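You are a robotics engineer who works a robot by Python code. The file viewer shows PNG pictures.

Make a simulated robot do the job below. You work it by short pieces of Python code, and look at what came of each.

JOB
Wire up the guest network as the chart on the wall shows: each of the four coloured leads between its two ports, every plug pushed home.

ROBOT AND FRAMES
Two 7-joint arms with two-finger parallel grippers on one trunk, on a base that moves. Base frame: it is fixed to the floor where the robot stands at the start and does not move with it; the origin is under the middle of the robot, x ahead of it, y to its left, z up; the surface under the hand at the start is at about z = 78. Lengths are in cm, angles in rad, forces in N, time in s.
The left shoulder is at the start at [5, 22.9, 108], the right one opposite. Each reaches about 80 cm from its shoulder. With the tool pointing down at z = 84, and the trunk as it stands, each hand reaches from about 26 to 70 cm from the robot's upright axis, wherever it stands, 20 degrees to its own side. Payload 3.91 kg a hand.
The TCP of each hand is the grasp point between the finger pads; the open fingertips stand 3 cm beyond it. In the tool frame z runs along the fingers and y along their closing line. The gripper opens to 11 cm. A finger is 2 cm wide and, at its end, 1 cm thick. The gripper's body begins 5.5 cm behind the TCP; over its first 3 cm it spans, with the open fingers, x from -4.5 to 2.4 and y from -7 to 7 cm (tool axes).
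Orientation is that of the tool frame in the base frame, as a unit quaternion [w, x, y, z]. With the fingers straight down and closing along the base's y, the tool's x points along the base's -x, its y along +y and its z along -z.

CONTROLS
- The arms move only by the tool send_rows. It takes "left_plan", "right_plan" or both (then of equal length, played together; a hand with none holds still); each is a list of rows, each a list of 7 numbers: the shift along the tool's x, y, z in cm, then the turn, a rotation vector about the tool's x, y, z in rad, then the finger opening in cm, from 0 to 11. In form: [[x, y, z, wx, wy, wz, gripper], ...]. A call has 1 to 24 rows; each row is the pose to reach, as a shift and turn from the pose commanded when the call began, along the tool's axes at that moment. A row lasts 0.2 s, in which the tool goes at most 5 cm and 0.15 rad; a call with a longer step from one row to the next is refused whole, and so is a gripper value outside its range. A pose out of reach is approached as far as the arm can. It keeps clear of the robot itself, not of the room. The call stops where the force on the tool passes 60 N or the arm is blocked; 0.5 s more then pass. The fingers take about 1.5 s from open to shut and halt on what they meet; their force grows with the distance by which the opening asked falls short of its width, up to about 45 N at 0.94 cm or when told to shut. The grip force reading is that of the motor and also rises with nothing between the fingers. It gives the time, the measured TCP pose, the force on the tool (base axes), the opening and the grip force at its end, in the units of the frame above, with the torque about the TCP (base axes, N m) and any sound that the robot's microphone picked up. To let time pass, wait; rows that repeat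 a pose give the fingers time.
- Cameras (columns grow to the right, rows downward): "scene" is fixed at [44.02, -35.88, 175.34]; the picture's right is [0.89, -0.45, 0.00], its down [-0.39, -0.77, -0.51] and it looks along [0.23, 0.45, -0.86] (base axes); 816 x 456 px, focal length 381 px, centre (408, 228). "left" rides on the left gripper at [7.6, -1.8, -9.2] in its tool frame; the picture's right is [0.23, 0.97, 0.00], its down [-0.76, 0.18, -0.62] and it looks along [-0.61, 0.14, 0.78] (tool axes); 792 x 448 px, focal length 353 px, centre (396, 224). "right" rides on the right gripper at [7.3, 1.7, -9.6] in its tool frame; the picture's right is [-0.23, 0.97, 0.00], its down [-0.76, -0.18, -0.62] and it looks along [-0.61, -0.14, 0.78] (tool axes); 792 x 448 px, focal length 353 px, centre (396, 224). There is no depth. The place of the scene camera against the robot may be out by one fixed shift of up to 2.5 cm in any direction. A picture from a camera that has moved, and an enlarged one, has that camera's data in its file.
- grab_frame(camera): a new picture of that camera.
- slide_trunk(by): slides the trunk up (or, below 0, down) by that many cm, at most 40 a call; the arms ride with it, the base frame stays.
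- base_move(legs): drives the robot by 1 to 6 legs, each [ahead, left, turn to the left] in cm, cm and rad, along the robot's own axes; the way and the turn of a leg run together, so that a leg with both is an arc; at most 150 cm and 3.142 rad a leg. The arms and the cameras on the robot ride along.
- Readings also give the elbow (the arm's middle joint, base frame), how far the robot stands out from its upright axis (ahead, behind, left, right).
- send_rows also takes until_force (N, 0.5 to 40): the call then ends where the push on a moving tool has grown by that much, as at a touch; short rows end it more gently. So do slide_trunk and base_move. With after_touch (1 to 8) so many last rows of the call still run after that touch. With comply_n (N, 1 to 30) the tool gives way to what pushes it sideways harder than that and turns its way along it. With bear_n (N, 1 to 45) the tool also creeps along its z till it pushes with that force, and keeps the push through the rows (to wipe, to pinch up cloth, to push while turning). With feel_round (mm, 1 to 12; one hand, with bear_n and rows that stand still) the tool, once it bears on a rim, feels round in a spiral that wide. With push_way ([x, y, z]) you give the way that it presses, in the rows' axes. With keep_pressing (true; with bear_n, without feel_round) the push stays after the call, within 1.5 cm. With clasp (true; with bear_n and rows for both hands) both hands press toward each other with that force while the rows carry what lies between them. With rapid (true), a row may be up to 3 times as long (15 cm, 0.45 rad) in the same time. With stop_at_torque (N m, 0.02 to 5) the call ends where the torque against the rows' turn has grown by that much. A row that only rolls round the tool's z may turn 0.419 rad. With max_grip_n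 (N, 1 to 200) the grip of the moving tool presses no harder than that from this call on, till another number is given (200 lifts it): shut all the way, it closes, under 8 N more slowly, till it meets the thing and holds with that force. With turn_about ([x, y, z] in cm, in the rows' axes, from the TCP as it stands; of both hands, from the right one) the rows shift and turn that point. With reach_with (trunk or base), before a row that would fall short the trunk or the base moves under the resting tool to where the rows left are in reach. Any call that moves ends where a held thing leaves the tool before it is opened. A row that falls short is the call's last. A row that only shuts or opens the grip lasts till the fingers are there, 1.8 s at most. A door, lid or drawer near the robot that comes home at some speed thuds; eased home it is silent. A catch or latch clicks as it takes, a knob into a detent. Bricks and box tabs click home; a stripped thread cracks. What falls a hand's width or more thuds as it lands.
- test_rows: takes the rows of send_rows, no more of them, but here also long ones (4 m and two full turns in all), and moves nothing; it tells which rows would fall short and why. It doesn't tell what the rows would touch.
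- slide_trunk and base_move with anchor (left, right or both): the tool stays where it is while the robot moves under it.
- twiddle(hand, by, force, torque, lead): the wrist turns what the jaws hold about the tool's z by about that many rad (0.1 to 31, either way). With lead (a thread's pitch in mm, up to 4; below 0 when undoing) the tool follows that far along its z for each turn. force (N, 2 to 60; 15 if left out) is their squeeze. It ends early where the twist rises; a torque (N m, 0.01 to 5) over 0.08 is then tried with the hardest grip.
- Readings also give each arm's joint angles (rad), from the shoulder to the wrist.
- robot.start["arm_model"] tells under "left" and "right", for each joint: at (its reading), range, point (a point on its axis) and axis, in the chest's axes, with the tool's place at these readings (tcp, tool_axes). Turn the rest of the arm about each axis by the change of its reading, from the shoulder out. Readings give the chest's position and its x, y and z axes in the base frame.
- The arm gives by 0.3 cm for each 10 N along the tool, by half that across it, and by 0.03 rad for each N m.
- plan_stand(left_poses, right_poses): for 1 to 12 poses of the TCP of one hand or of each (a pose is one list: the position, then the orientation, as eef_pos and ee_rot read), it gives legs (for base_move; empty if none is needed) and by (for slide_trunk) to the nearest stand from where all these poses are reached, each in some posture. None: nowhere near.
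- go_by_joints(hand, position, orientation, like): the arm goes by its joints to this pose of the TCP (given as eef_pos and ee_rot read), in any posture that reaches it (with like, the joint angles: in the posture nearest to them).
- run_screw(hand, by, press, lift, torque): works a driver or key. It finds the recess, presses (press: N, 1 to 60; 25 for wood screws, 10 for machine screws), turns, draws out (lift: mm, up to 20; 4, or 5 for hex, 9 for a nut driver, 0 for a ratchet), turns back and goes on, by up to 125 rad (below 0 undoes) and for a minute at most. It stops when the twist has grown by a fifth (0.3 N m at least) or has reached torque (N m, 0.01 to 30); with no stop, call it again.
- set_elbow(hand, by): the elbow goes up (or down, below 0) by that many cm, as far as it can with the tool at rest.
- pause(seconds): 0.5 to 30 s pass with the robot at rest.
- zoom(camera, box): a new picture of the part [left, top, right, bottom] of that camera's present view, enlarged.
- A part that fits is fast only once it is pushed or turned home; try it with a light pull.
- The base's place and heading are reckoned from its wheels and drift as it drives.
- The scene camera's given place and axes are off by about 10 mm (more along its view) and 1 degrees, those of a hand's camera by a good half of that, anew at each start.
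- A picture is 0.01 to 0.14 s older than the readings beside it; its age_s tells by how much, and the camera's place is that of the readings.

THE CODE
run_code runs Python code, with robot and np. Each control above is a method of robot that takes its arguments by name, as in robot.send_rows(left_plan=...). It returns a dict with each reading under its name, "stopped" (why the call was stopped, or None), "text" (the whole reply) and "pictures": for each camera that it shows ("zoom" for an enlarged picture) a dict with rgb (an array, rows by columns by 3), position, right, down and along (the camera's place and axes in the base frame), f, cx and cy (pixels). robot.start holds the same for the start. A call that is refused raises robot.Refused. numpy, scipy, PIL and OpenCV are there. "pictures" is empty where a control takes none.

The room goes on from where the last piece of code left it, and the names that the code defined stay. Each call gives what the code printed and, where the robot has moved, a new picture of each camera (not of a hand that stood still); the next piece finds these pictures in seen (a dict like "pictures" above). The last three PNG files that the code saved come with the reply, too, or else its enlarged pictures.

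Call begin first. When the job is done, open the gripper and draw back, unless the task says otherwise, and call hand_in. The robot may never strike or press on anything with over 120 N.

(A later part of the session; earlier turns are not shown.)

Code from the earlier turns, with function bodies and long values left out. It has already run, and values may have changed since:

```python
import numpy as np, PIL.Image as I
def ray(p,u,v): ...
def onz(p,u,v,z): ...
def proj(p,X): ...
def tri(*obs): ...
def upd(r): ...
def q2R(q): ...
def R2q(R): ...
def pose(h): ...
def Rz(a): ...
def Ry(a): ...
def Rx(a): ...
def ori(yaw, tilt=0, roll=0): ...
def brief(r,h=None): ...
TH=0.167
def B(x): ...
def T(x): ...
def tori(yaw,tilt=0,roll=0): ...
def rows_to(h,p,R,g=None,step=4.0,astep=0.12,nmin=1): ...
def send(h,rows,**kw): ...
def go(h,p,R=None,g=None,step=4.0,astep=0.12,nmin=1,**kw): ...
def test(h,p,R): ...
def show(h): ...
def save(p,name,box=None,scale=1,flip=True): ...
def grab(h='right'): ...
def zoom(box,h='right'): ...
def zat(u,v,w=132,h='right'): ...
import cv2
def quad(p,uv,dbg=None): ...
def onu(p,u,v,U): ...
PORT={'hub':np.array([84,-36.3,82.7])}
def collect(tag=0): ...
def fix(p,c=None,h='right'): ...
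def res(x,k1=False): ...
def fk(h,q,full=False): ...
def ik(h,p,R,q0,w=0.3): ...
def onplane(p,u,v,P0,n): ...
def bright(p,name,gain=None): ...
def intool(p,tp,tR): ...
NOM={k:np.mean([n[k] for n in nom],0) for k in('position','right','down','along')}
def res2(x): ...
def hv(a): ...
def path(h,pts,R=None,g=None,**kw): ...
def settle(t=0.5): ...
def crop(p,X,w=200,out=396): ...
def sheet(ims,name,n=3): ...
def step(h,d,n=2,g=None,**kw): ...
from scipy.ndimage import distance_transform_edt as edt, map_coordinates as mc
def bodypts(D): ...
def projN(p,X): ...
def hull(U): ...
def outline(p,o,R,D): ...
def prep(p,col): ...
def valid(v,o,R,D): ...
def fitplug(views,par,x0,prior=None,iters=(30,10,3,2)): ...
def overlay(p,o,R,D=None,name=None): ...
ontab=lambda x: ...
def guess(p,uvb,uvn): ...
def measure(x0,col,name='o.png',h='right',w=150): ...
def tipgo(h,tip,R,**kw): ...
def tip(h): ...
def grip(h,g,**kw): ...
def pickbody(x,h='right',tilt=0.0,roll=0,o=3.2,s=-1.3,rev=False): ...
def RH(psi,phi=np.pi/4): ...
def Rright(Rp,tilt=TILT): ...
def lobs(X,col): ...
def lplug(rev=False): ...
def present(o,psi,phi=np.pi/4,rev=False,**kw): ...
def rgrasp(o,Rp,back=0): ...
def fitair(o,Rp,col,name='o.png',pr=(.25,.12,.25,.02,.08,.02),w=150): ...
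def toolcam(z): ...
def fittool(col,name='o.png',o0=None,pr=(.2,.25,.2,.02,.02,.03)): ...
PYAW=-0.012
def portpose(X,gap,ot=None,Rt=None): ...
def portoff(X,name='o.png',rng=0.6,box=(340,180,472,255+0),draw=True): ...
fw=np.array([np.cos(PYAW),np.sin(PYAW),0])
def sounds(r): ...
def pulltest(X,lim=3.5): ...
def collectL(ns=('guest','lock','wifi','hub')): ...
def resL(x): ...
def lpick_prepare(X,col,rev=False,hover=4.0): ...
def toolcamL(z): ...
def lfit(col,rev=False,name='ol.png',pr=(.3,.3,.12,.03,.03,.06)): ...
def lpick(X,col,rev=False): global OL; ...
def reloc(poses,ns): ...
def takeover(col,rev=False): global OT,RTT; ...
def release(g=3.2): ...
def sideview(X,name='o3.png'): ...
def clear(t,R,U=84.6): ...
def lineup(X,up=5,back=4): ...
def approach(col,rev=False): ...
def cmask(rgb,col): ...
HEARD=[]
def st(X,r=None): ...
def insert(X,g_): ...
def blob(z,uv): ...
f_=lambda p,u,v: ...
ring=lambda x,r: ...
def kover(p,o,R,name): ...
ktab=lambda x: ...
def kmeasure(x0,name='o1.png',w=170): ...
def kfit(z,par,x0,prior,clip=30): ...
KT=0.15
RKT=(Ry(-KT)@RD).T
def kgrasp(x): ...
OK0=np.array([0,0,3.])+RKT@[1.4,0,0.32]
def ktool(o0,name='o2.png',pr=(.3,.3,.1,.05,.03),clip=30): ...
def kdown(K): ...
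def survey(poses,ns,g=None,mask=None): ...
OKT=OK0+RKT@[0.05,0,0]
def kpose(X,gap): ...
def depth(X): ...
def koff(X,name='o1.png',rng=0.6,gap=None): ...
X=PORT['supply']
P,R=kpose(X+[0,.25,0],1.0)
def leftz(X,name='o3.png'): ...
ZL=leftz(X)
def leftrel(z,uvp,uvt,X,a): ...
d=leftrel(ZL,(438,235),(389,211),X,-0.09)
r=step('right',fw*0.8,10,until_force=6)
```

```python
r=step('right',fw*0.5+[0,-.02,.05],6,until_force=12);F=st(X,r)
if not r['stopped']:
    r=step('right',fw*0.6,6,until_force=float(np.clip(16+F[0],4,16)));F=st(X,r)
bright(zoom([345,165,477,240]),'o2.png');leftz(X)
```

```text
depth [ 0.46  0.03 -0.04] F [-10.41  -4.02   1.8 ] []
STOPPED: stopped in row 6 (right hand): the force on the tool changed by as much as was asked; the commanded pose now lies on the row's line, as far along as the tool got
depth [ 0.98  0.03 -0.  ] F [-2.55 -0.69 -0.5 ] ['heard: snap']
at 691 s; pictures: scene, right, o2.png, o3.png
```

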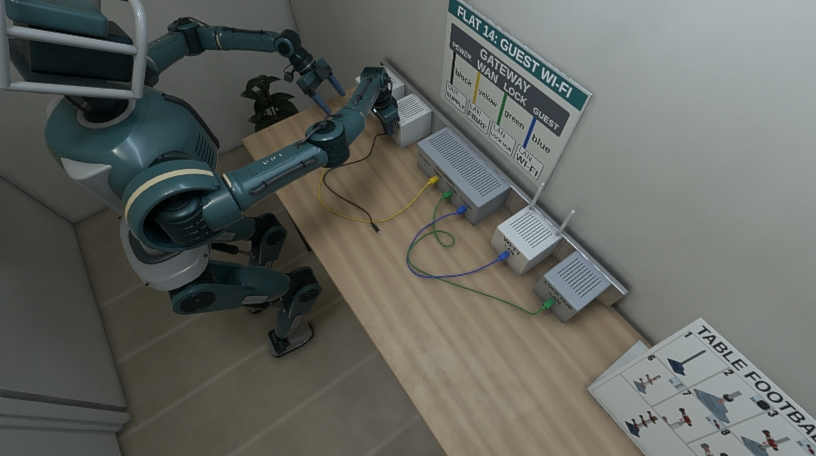

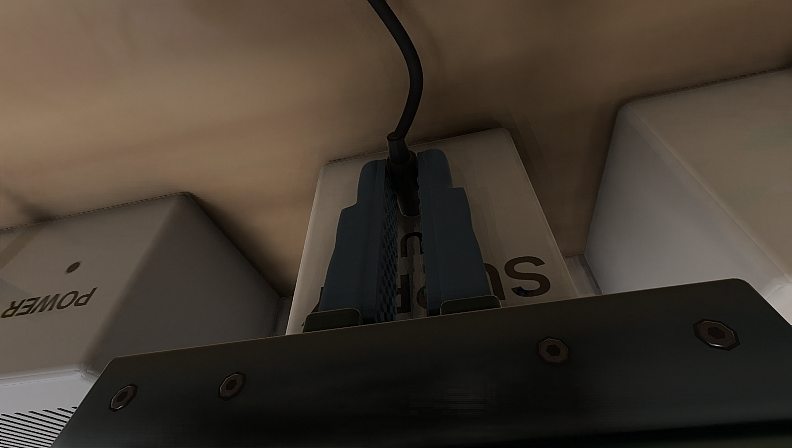

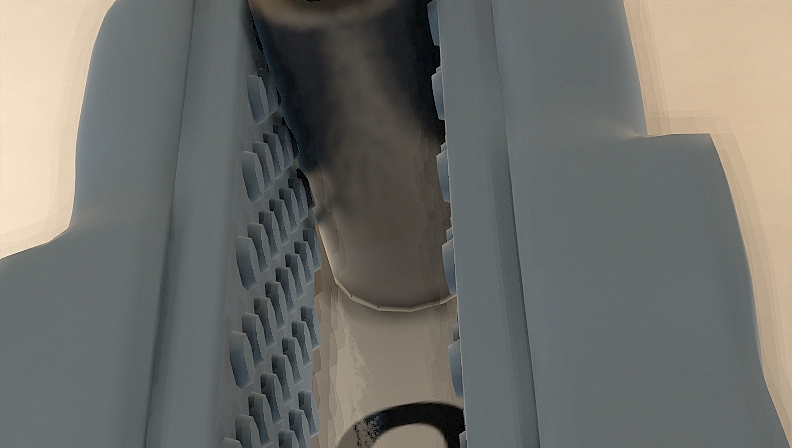

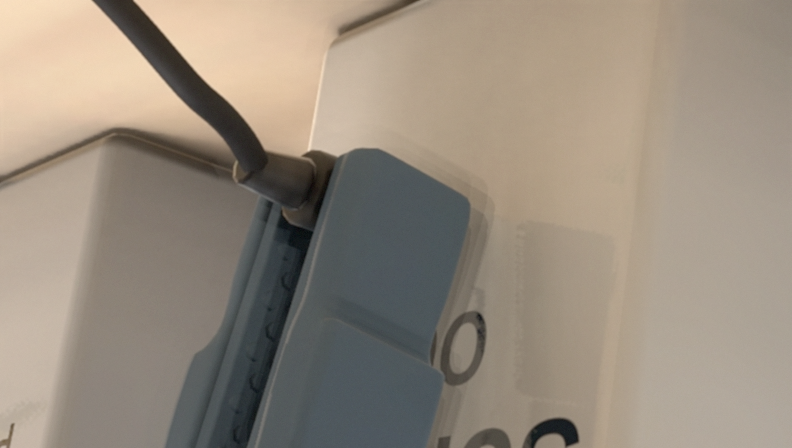

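```python
r=step('right',fw*0.35,5,until_force=16);F=st(X,r)
pulltest(X,2.5)
r=step('right',fw*0.12,2,until_force=12);F=st(X,r)
release(3.0);leftz(X)
go('right',B([70,25,97]),tori(-0.2,0.2),g=8);go('left',B([60,60,102]),tori(-0.6,0.2),g=8)
go('right',B([58,14,92]),tori(-1.2,0.1),g=8);settle();show('right')
```

```text
depth [ 0.98  0.03 -0.  ] F [-10.55  -4.21   0.6 ] []
depth [0.98 0.03 0.  ] F [-6.1  -2.52  0.1 ] []
depth [ 0.97  0.03 -0.  ] F [-1.24 -2.53 -0.5 ] []
depth [ 0.98  0.02 -0.01] F [ 0.66  0.29 -0.5 ] []
depth [ 0.97  0.02 -0.  ] F [ 3.43 -0.68  0.1 ] []
depth [0.98 0.03 0.  ] F [-0.73 -3.12  0.6 ] []
depth [ 0.98  0.02 -0.  ] F [-4.3  -3.84  0.5 ] []
right open 3.04 gf 0.1
[]
[]
right T [58.02 14.32 91.78] F [-0.85  0.96  0.7 ] Tq [ 0.    0.03 -0.02] open 8.03 gf 0.0 q [1.733, 0.955, -1.845, 2.161, 1.499, -1.473, 2.412] elb [ 44.9  -10.99 115.66] t 707.0
at 707 s; pictures: scene, right, left, o3.png
```

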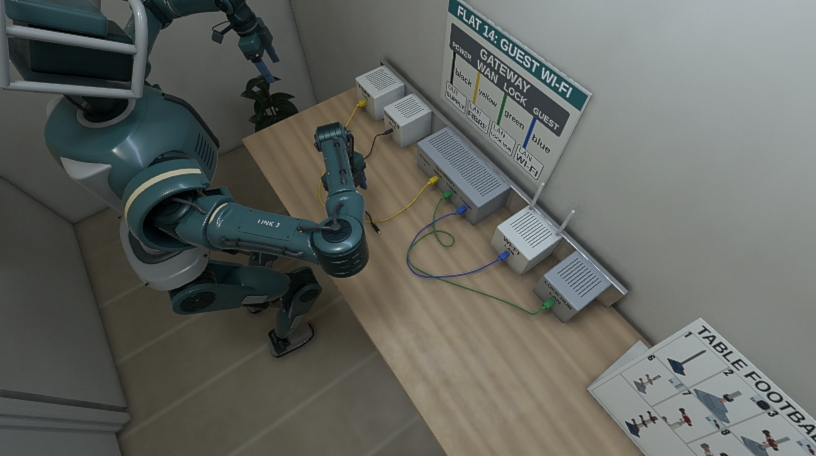

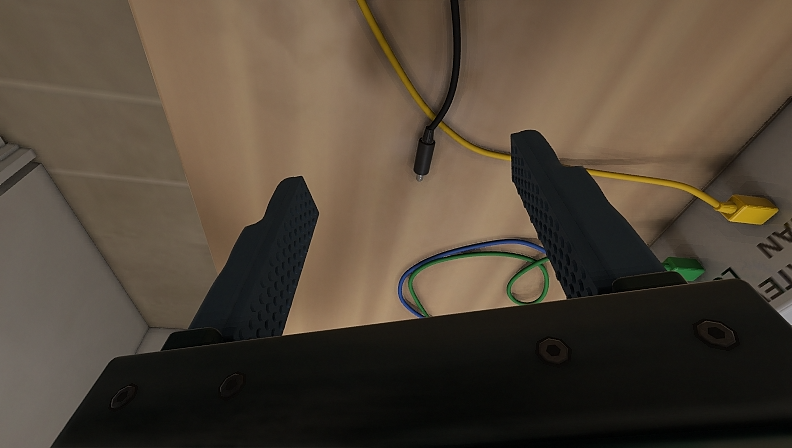

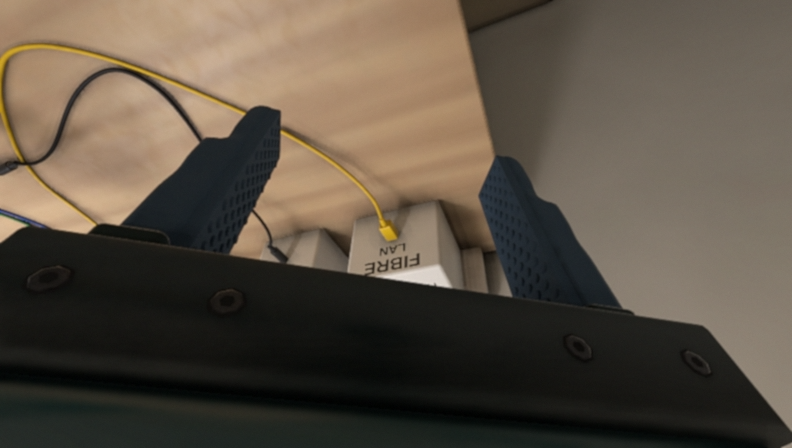

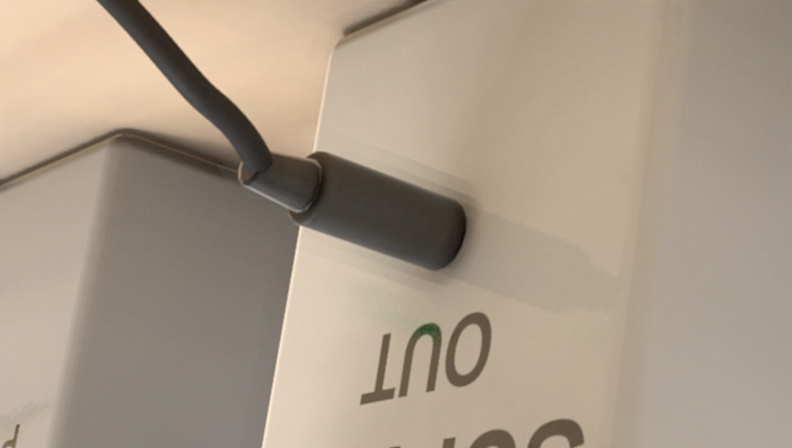

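```python
p=fix(grab());a=T(onz(p,430,130,78.6));b=T(onz(p,419,181,78.6));d=(b-a)/np.linalg.norm(b-a);o=(a+b)/2+d*1.35
K1=kmeasure(np.array([o[0],o[1],np.arctan2(d[1],d[0])]),w=132)
hd,sd=hv(K1[2])
for uv in [(430,115),(445,128),(460,140),(480,152),(505,157)]:
    q=T(onz(p,*uv,78.25))-[K1[0],K1[1],0];print('yellow s,l',round(q@hd,1),round(q@sd,1))
t,R=kgrasp(K1);print(test('right',B(t)-3*R[:,2],R))
```

```text
barrel [60.808, 7.058, -1.549] 1.5
yellow s,l -4.4 -0.1
yellow s,l -3.5 1.1
yellow s,l -2.7 2.3
yellow s,l -1.9 4.0
yellow s,l -1.7 6.0
every row is in reach
at 707 s; pictures: scene, o1.png
```

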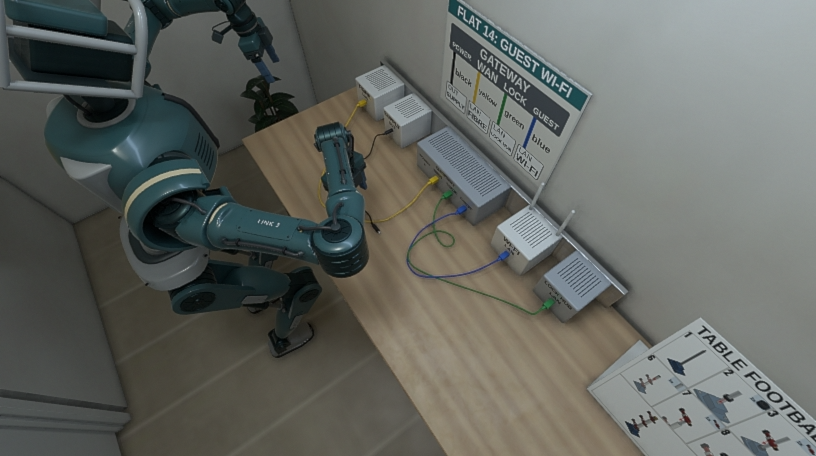

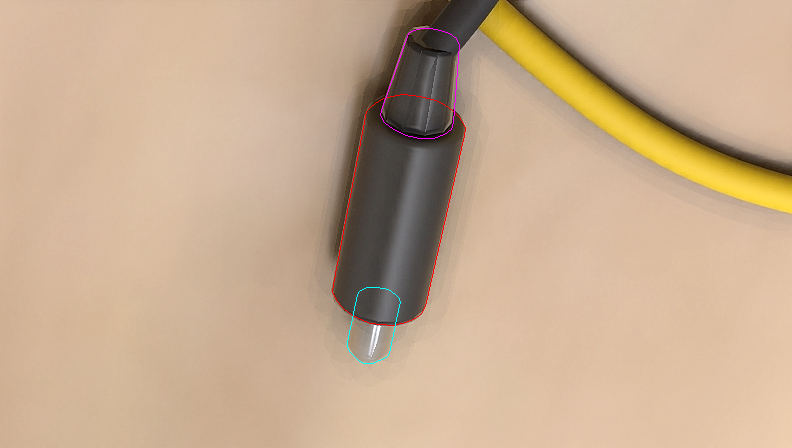

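```python
tipgo('right',t-T(R[:,2])*4,R,g=2.1,step=3);settle();K1=kmeasure(K1,w=150)
x,(ok_,Rk_)=kdown(K1);show('right')
```

```text
barrel [60.797, 6.972, -1.552] 0.54
STOPPED: stopped in row 8 (right hand): the force on the tool changed by as much as was asked; the commanded pose now lies on the row's line, as far along as the tool got
[60.71  8.49 78.15] [60.77  8.37 78.27]
[60.73  8.36 78.19] [ 0.44 -0.38  0.3 ]
barrel in tool: fwd,left,up,yaw,pitch [0.31, -0.138, -0.352, 0.013, -0.103] 0.95
right T [60.73  8.81 81.16] F [ 0.44 -0.38  0.3 ] Tq [-0.02  0.02  0.01] open 2.07 gf 0.0 q [1.506, 0.962, -1.932, 1.937, 1.295, -1.328, 2.601] elb [ 44.6  -11.02 111.31] t 713.6
at 714 s; pictures: scene, right, o1.png, o2.png
```

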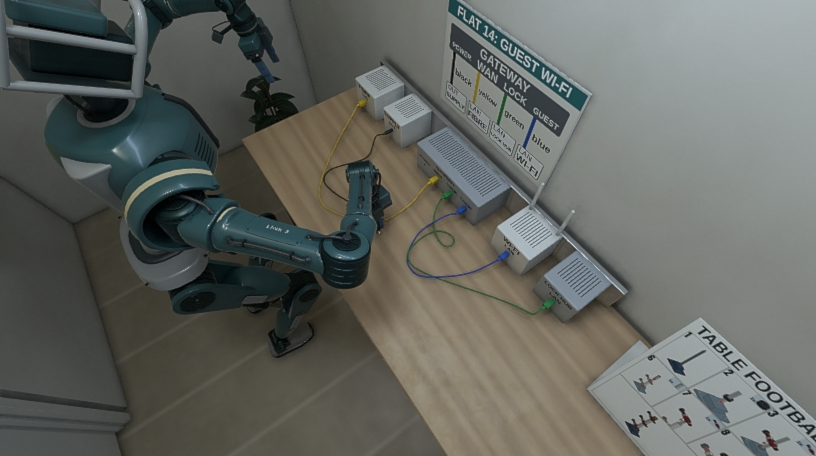

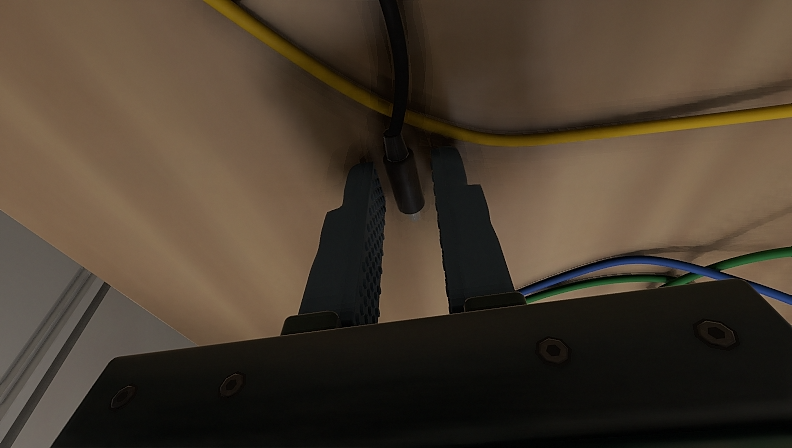

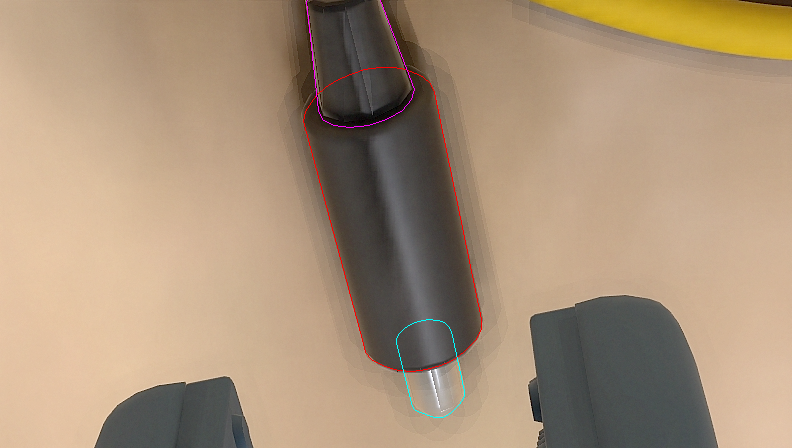

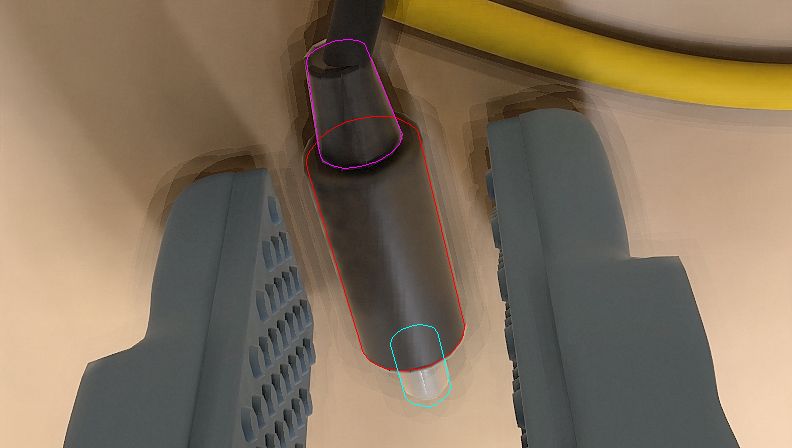

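```python
send('right',[[0.08,-0.07,0,0,0,0,2.1]]*2)
grip('right',0);step('right',[0,0,3],3);settle();show('right')
go('right',B([64,12,90]),tori(-0.9,KT),step=2,astep=.1);go('right',B([70,17,89]),tori(-0.1,KT),step=2,astep=.1);settle()
Zk=toolcam(zoom([322,118,492,234]));kover(Zk,OKT,RKT,'o2.png')
```

```text
right open 1.02 gf 45.0
right T [60.58  8.94 84.26] F [ 0.05  0.3  -1.7 ] Tq [-0.03  0.    0.01] open 1.02 gf 45.0 q [1.555, 0.986, -1.892, 1.983, 1.342, -1.396, 2.604] elb [ 44.29 -11.61 111.95] t 716.2
at 721 s; pictures: scene, right, o2.png
```

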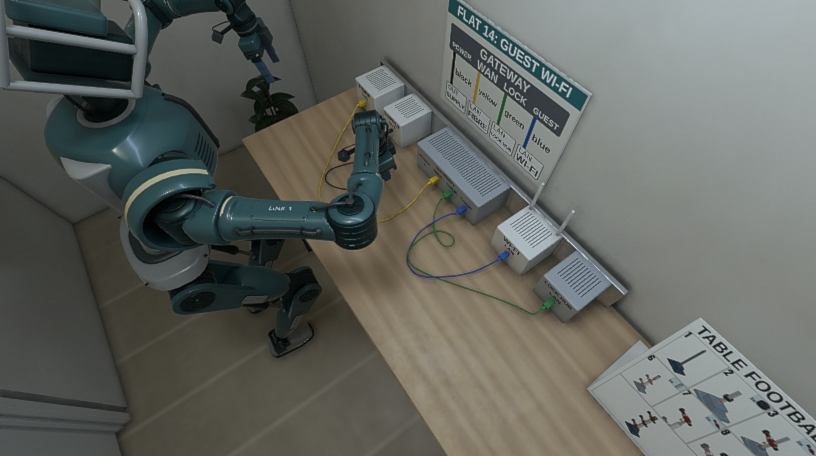

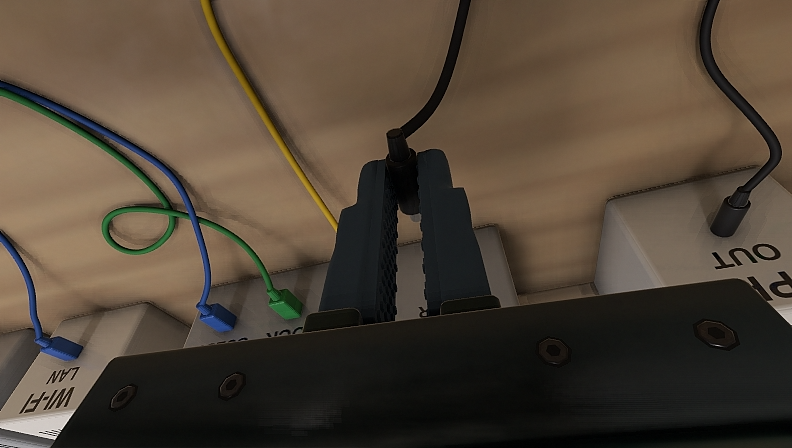

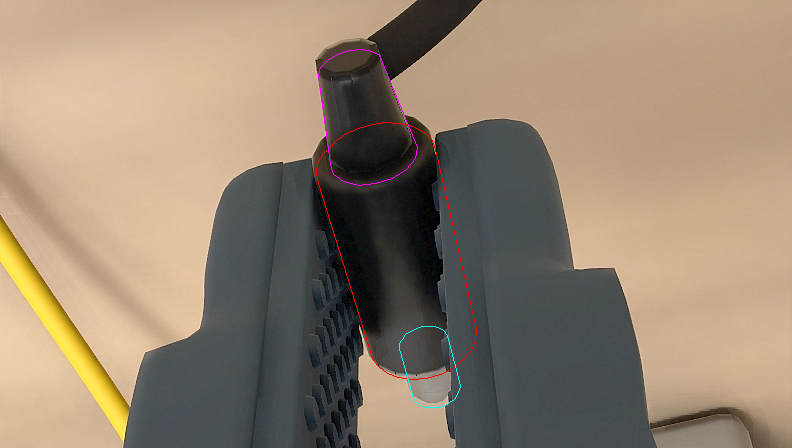

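```python
OKT=OK0+RKT@[-0.02,0,0]
X=PORT['power'];print(test('right',*kpose(X,-1.4)))
P,R=kpose(X,3.5);go('right',P,R,step=1.5);P,R=kpose(X+[0,.25,0],1.0);go('right',P,R,step=.7)
go('left',B([66,44,97]),tori(-0.9,0.5),g=8);go('left',B([71,36,90]),tori(-1.0,0.62),g=8);settle();show('right')
g_=koff(X);ZL=leftz(X)
```

```text
every row is in reach
right T [79.98 16.44 85.32] F [ 0.18 -0.13 -0.7 ] Tq [-0.01  0.01  0.  ] open 1.02 gf 45.0 q [1.531, 0.511, -1.812, 1.185, 1.529, -1.208, 0.728] elb [ 53.31  -0.32 111.75] t 726.7
gap 0.98 port left -0.07 up 0.12 score 102 | by pose: left -0.25 up 0.13
at 727 s; pictures: scene, right, left, o1.png, o3.png
```

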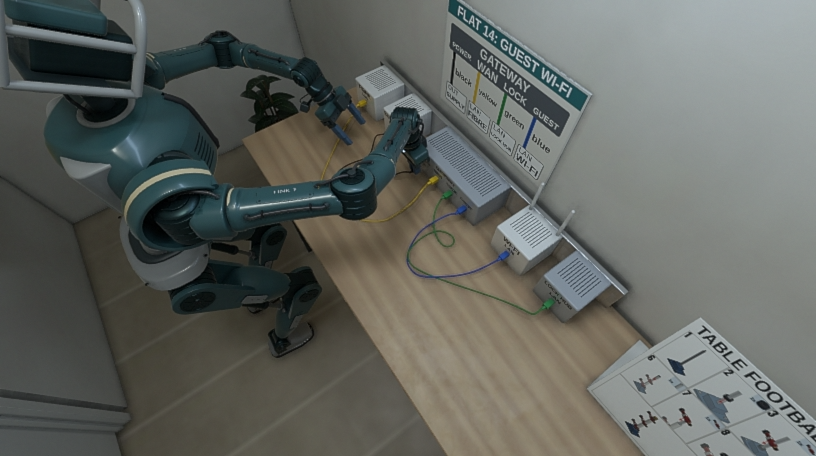

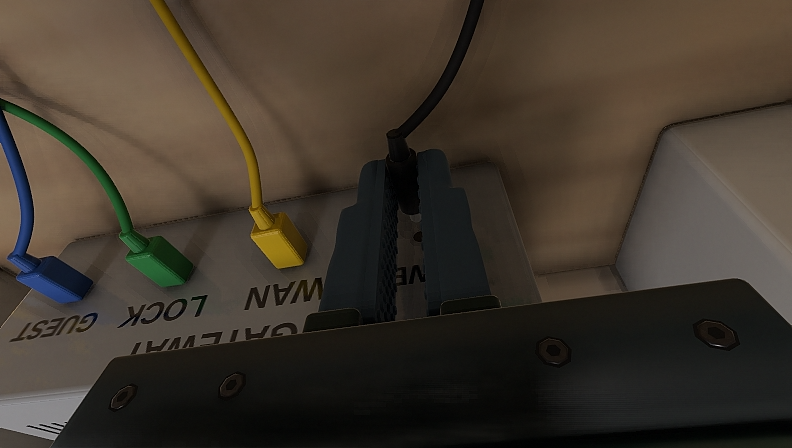

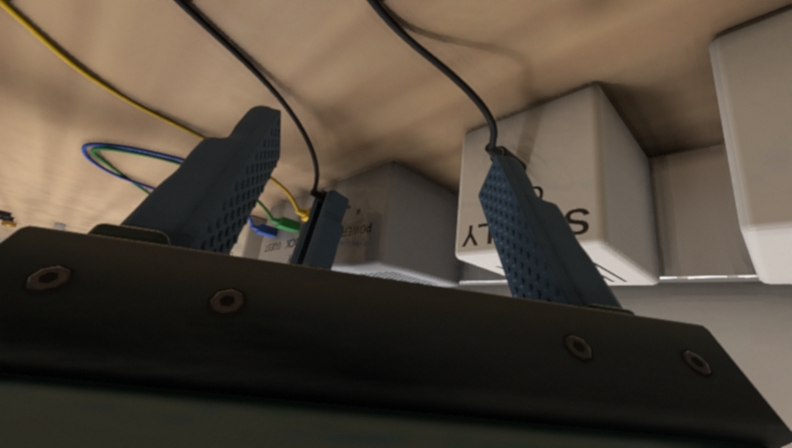

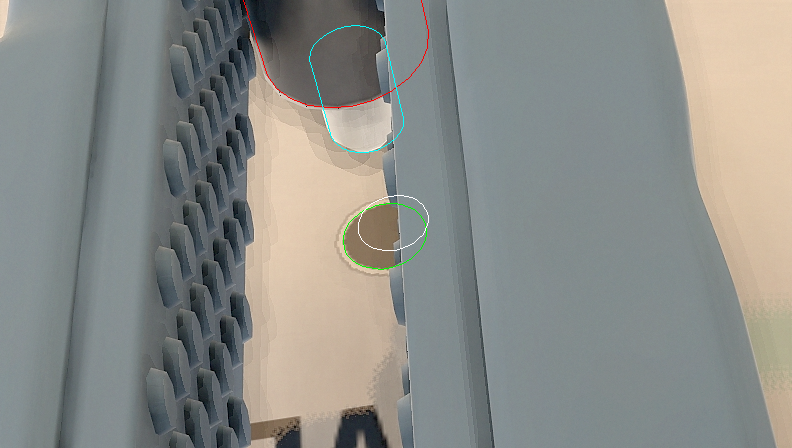

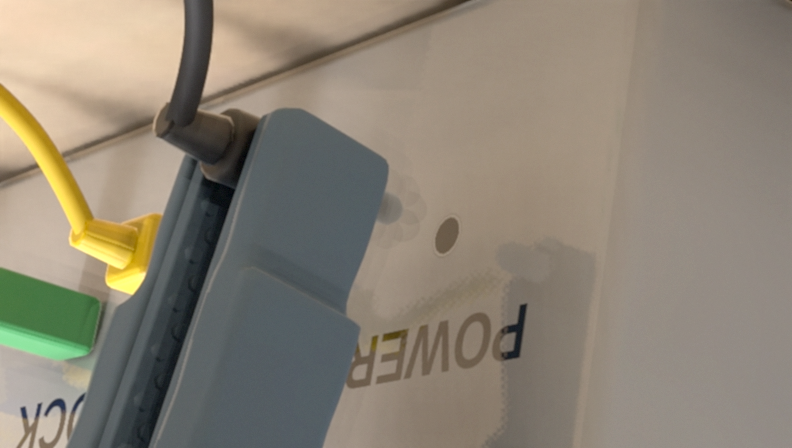

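```python
d=leftrel(ZL,(447,236),(399,210),X,-0.07)
HEARD.clear()
up=float(np.clip((d[2]+0.12-0.8*(d[0]-0.98))/2,0,0.15))
r=step('right',fw*(d[0]-0.4)+[0,-0.07,up],4,until_force=4);F=st(X,r)
g_=koff(X,'o1.png',gap=0.4)
r=step('right',fw*0.8+[0,np.clip(g_[1],-.1,.1)*.7,np.clip(g_[2],-.1,.1)*.4],10,until_force=6);F=st(X,r)
bright(zoom([345,165,477,240]),'o2.png');leftz(X)
```

```text
port by left [84.14 16.11 82.65] port - tip [ 1.1  -0.07  0.1 ]
depth [-0.14 -0.03  0.03] F [-0.59 -0.51  0.8 ] []
gap 0.40 port left -0.04 up -0.17 score 76 | by pose: left 0.03 up -0.03
depth [ 0.34  0.16 -0.09] F [-4.06 -0.03 -0.2 ] []
at 731 s; pictures: scene, right, o1.png, o2.png, o3.png
```

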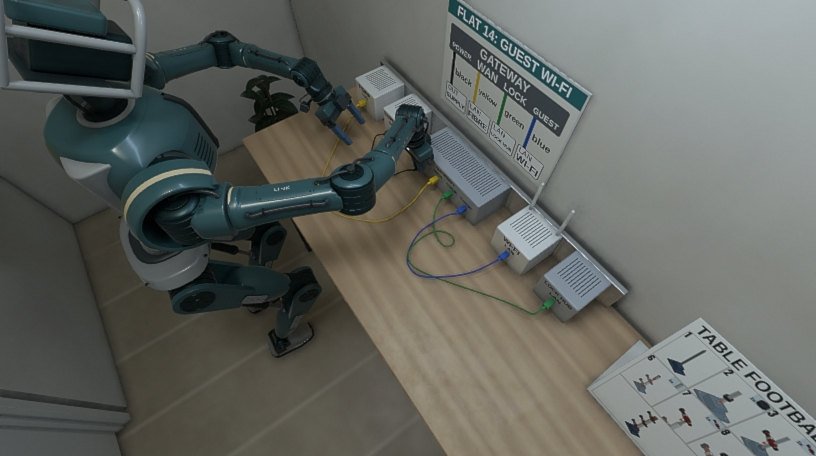

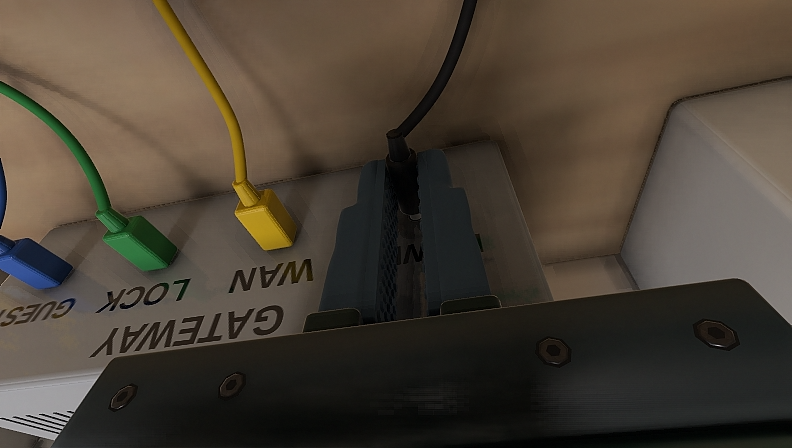

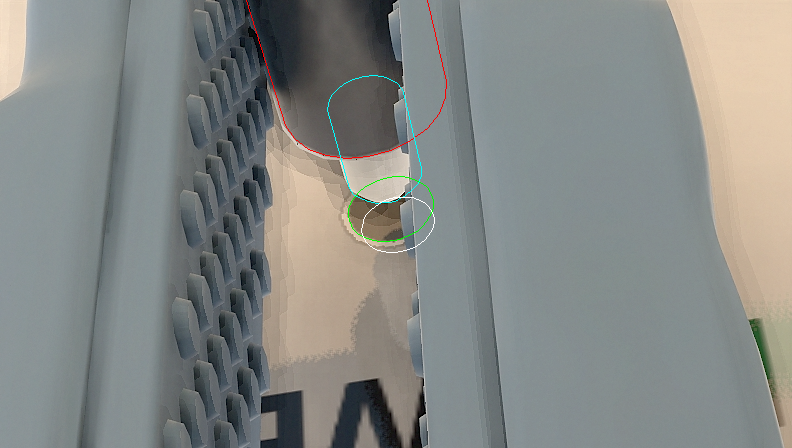

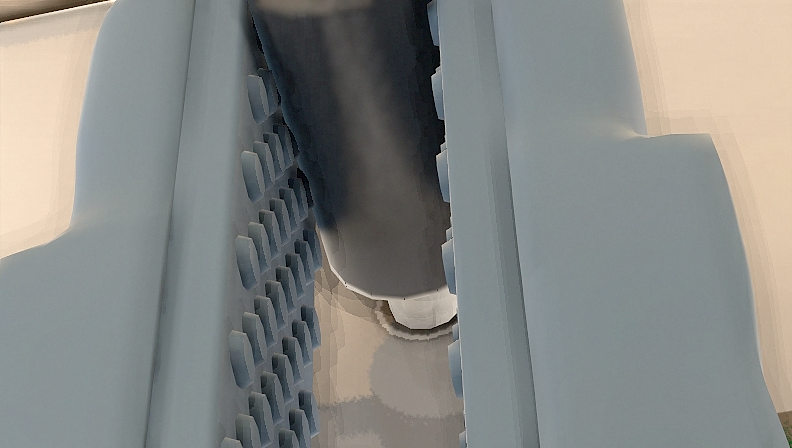

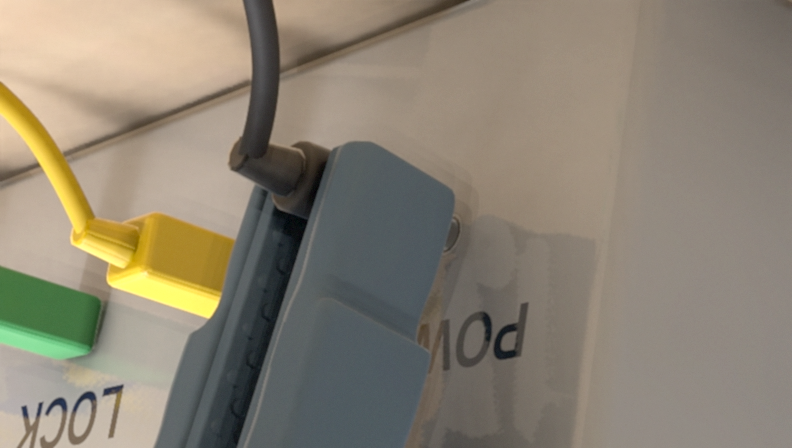

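```python
r=step('right',fw*0.9,10,until_force=14);F=st(X,r)
if not HEARD or F[0]>-10:
    r=step('right',fw*0.4,5,until_force=float(np.clip(18+F[0],4,18)));F=st(X,r)
print(HEARD);bright(zoom([345,165,477,240]),'o2.png');leftz(X)
```

```text
depth [ 1.07  0.03 -0.04] F [-10.4    0.84   1.4 ] ['heard: snap']
['heard: snap']
at 734 s; pictures: scene, right, o2.png, o3.png
```

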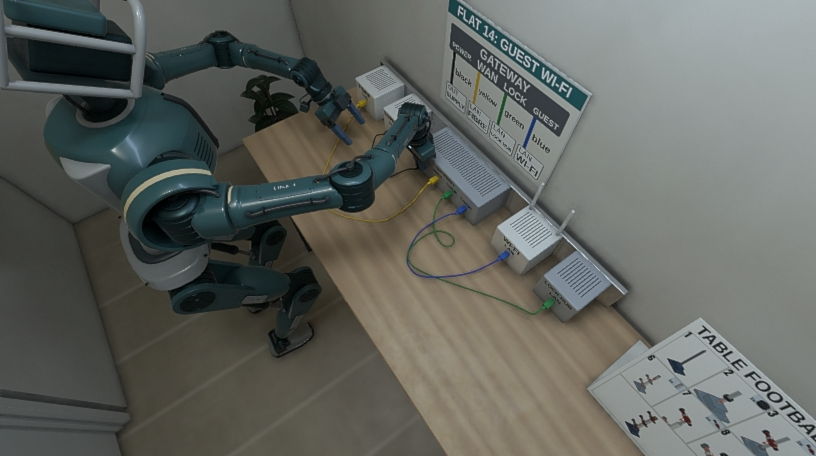

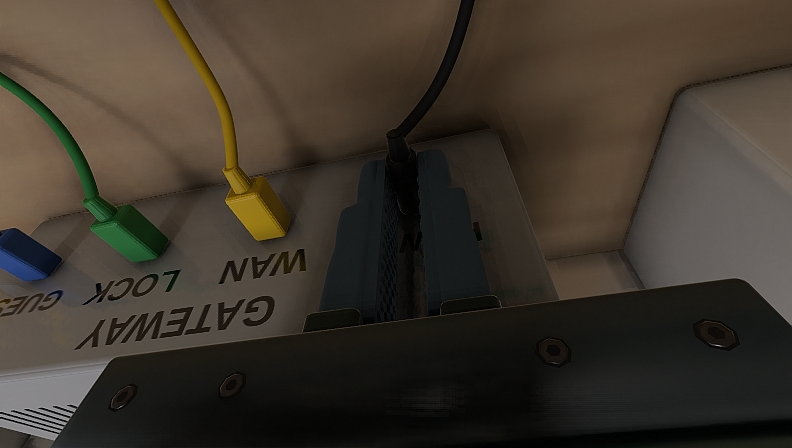

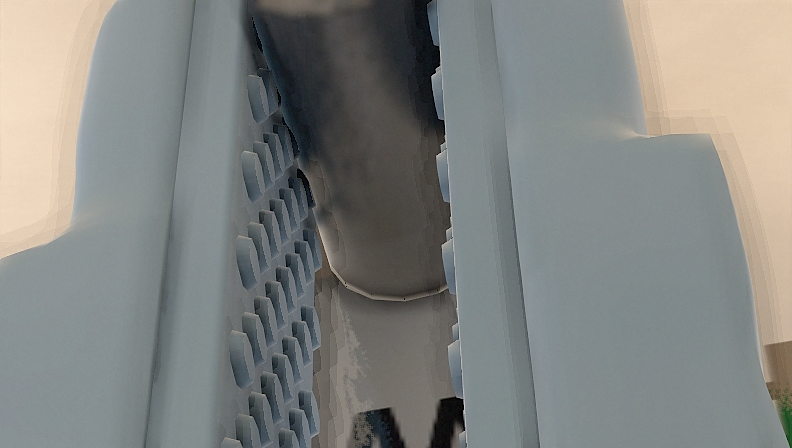

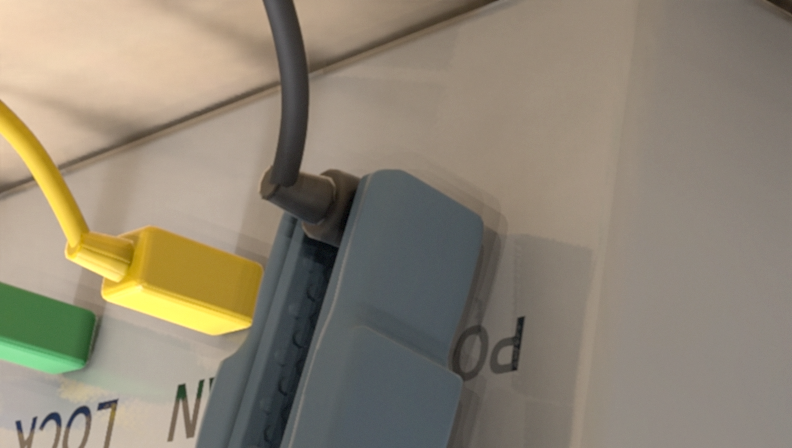

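```python
pulltest(X,2.5)
r=step('right',fw*0.12,2,until_force=12);F=st(X,r)
release(3.0)
go('left',B([66,50,100]),tori(-0.6,0.3),g=11);go('left',B([56,62,104]),tori(0,0.2),g=11)
PORT['wan']=np.array([83.6,9.7,82.8]);PORT['lock']=np.array([83.55,3.2,82.8]);PORT['guest']=np.array([83.5,-3.2,82.8]);PORT['fibre']=np.array([84.05,49.5,82.8])
def look(ns):
    p=fix(grab());out=[]
    for n in ns:
        uv=proj(p,B(PORT[n]-[1.2,0,0]));z=zat(*uv,w=132);a=z['rgb'].astype(float)
        out.append(I.fromarray(np.clip(255*(a*(220/np.percentile(a,99))/255)**0.8,0,255).astype(np.uint8)).rotate(180).resize((528,299),I.LANCZOS))
    return out
go('right',B([74,10,96]),tori(0,0.2),g=11)
go('right',B([76,-6,97]),tori(1.1,0.0),g=11);settle();ims=look(['guest','lock','wan','power'])
go('right',B([75,24,98]),tori(1.0,0.0),g=11);settle();ims+=look(['supply','fibre'])
sheet(ims,'s.png',2)
```

```text
depth [ 1.07  0.03 -0.04] F [-4.96  0.63  0.  ] []
depth [ 1.07  0.03 -0.04] F [-3.15  1.75 -0.6 ] []
depth [ 1.08  0.03 -0.03] F [ 1.1   1.74 -0.5 ] []
depth [ 1.08  0.03 -0.03] F [ 4.79  1.32 -1.6 ] []
depth [ 1.08  0.03 -0.03] F [-1.94  1.14  0.2 ] []
depth [ 1.08  0.02 -0.03] F [-4.6   0.98  1.2 ] []
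right open 3.04 gf 0.2
[]
[]
OFF by 0.42 0.008 []
at 753 s; pictures: scene, right, left, s.png
```

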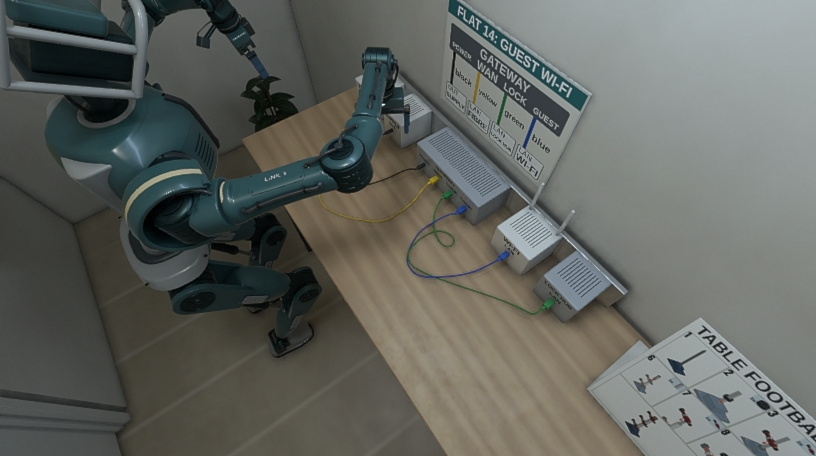

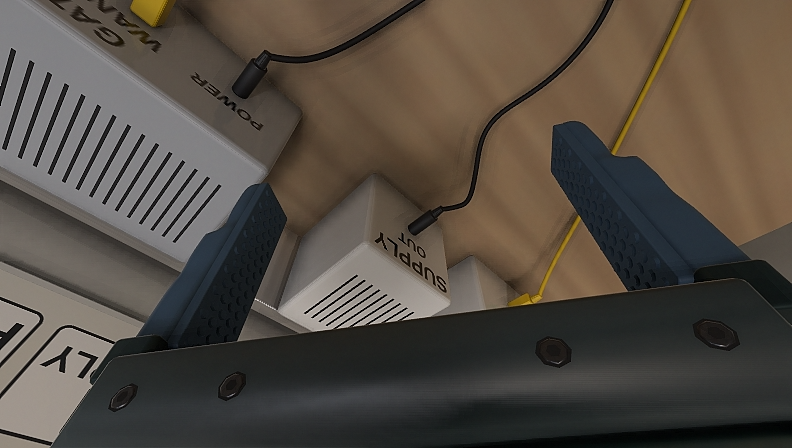

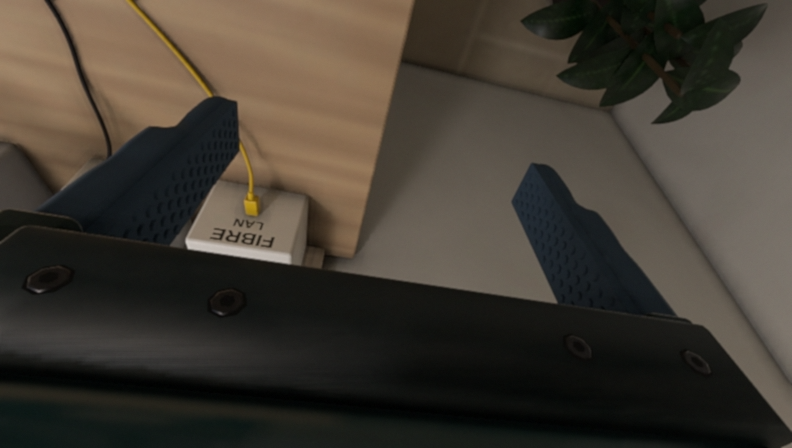

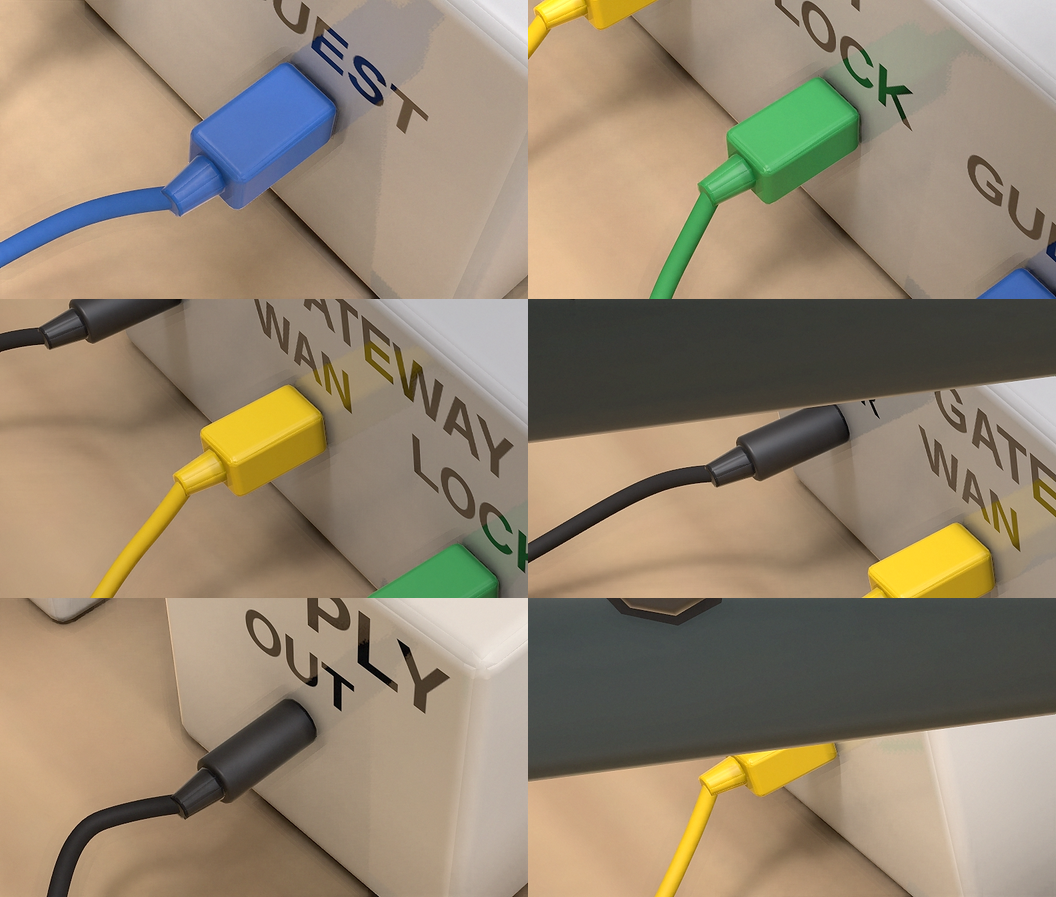

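```python
PORT['wifi']=np.array([83.4,-20.7,82.8]);PORT['hub']=np.array([83.1,-36.4,82.8])
go('right',B([68,8,98]),tori(0,0.3),g=11);go('right',B([72,-6,92]),tori(-1.0,0.5),g=11);settle();ims=look(['wifi','hub'])
go('right',B([56,10,106]),tori(0,0.2),g=11)
r=upd(robot.base_move(legs=[[-14,0,0]]));print(r['stopped'],sounds(r));r=settle(2);print(sounds(r));show('right');show('left')
z=robot.zoom(camera='scene',box=[290,0,640,340])['pictures']['zoom'];I.fromarray(z['rgb']).save('o1.png');sheet(ims,'s.png',2)
```

```text
None []
[]
right T [ 41.79  10.06 105.76] F [-0.66 -0.29 -0.6 ] Tq [ 0.01 -0.01  0.02] open 11.01 gf 0.0 q [1.965, 1.225, -1.6, 2.292, 1.716, -1.642, 1.073] elb [ 22.82 -15.33 119.08] t 764.3
left T [ 42.28  61.95 104.23] F [-0.18 -0.48  0.1 ] Tq [-0.02 -0.01  0.01] open 11.01 gf 0.1 q [1.408, 1.154, -1.045, 2.276, 1.587, -1.817, 1.077] elb [ 24.57  86.61 112.83] t 764.3
at 764 s; pictures: scene, right, left, o1.png, s.png
```

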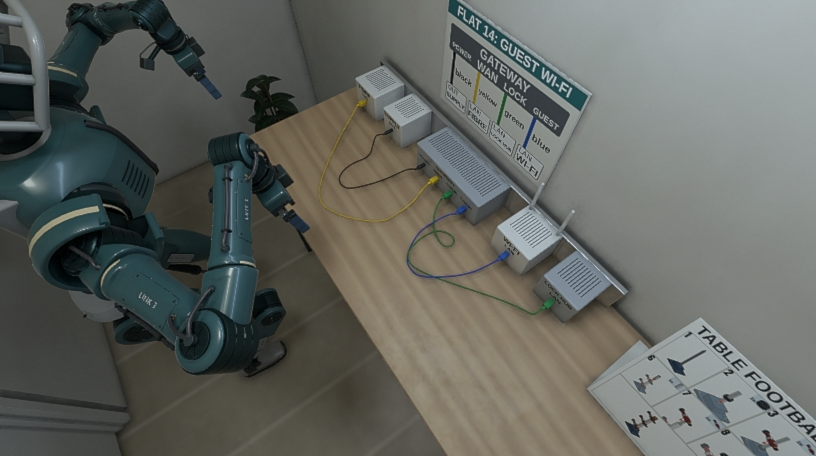

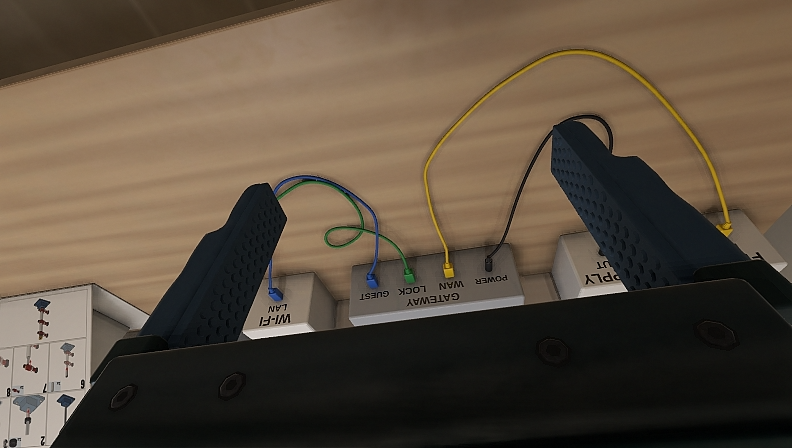

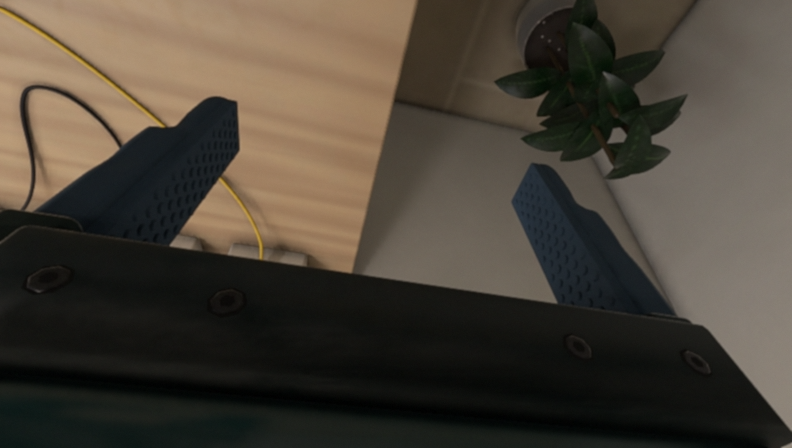

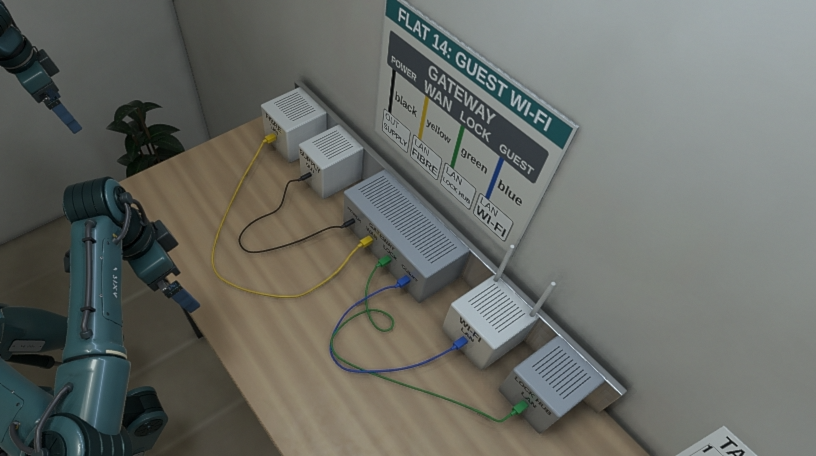

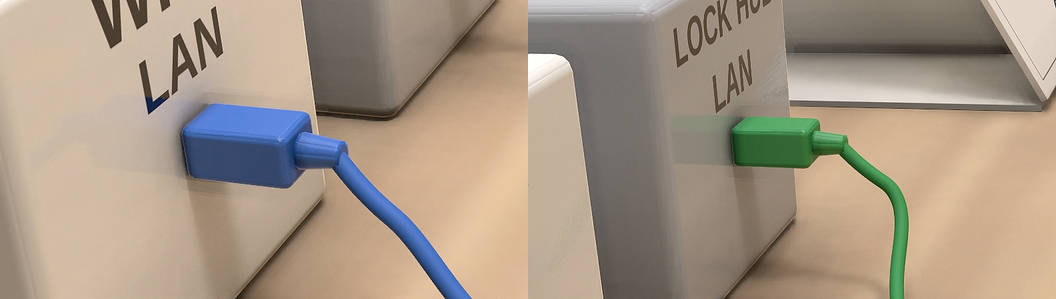

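Request:
hand_in()

```text
Handed in.
```

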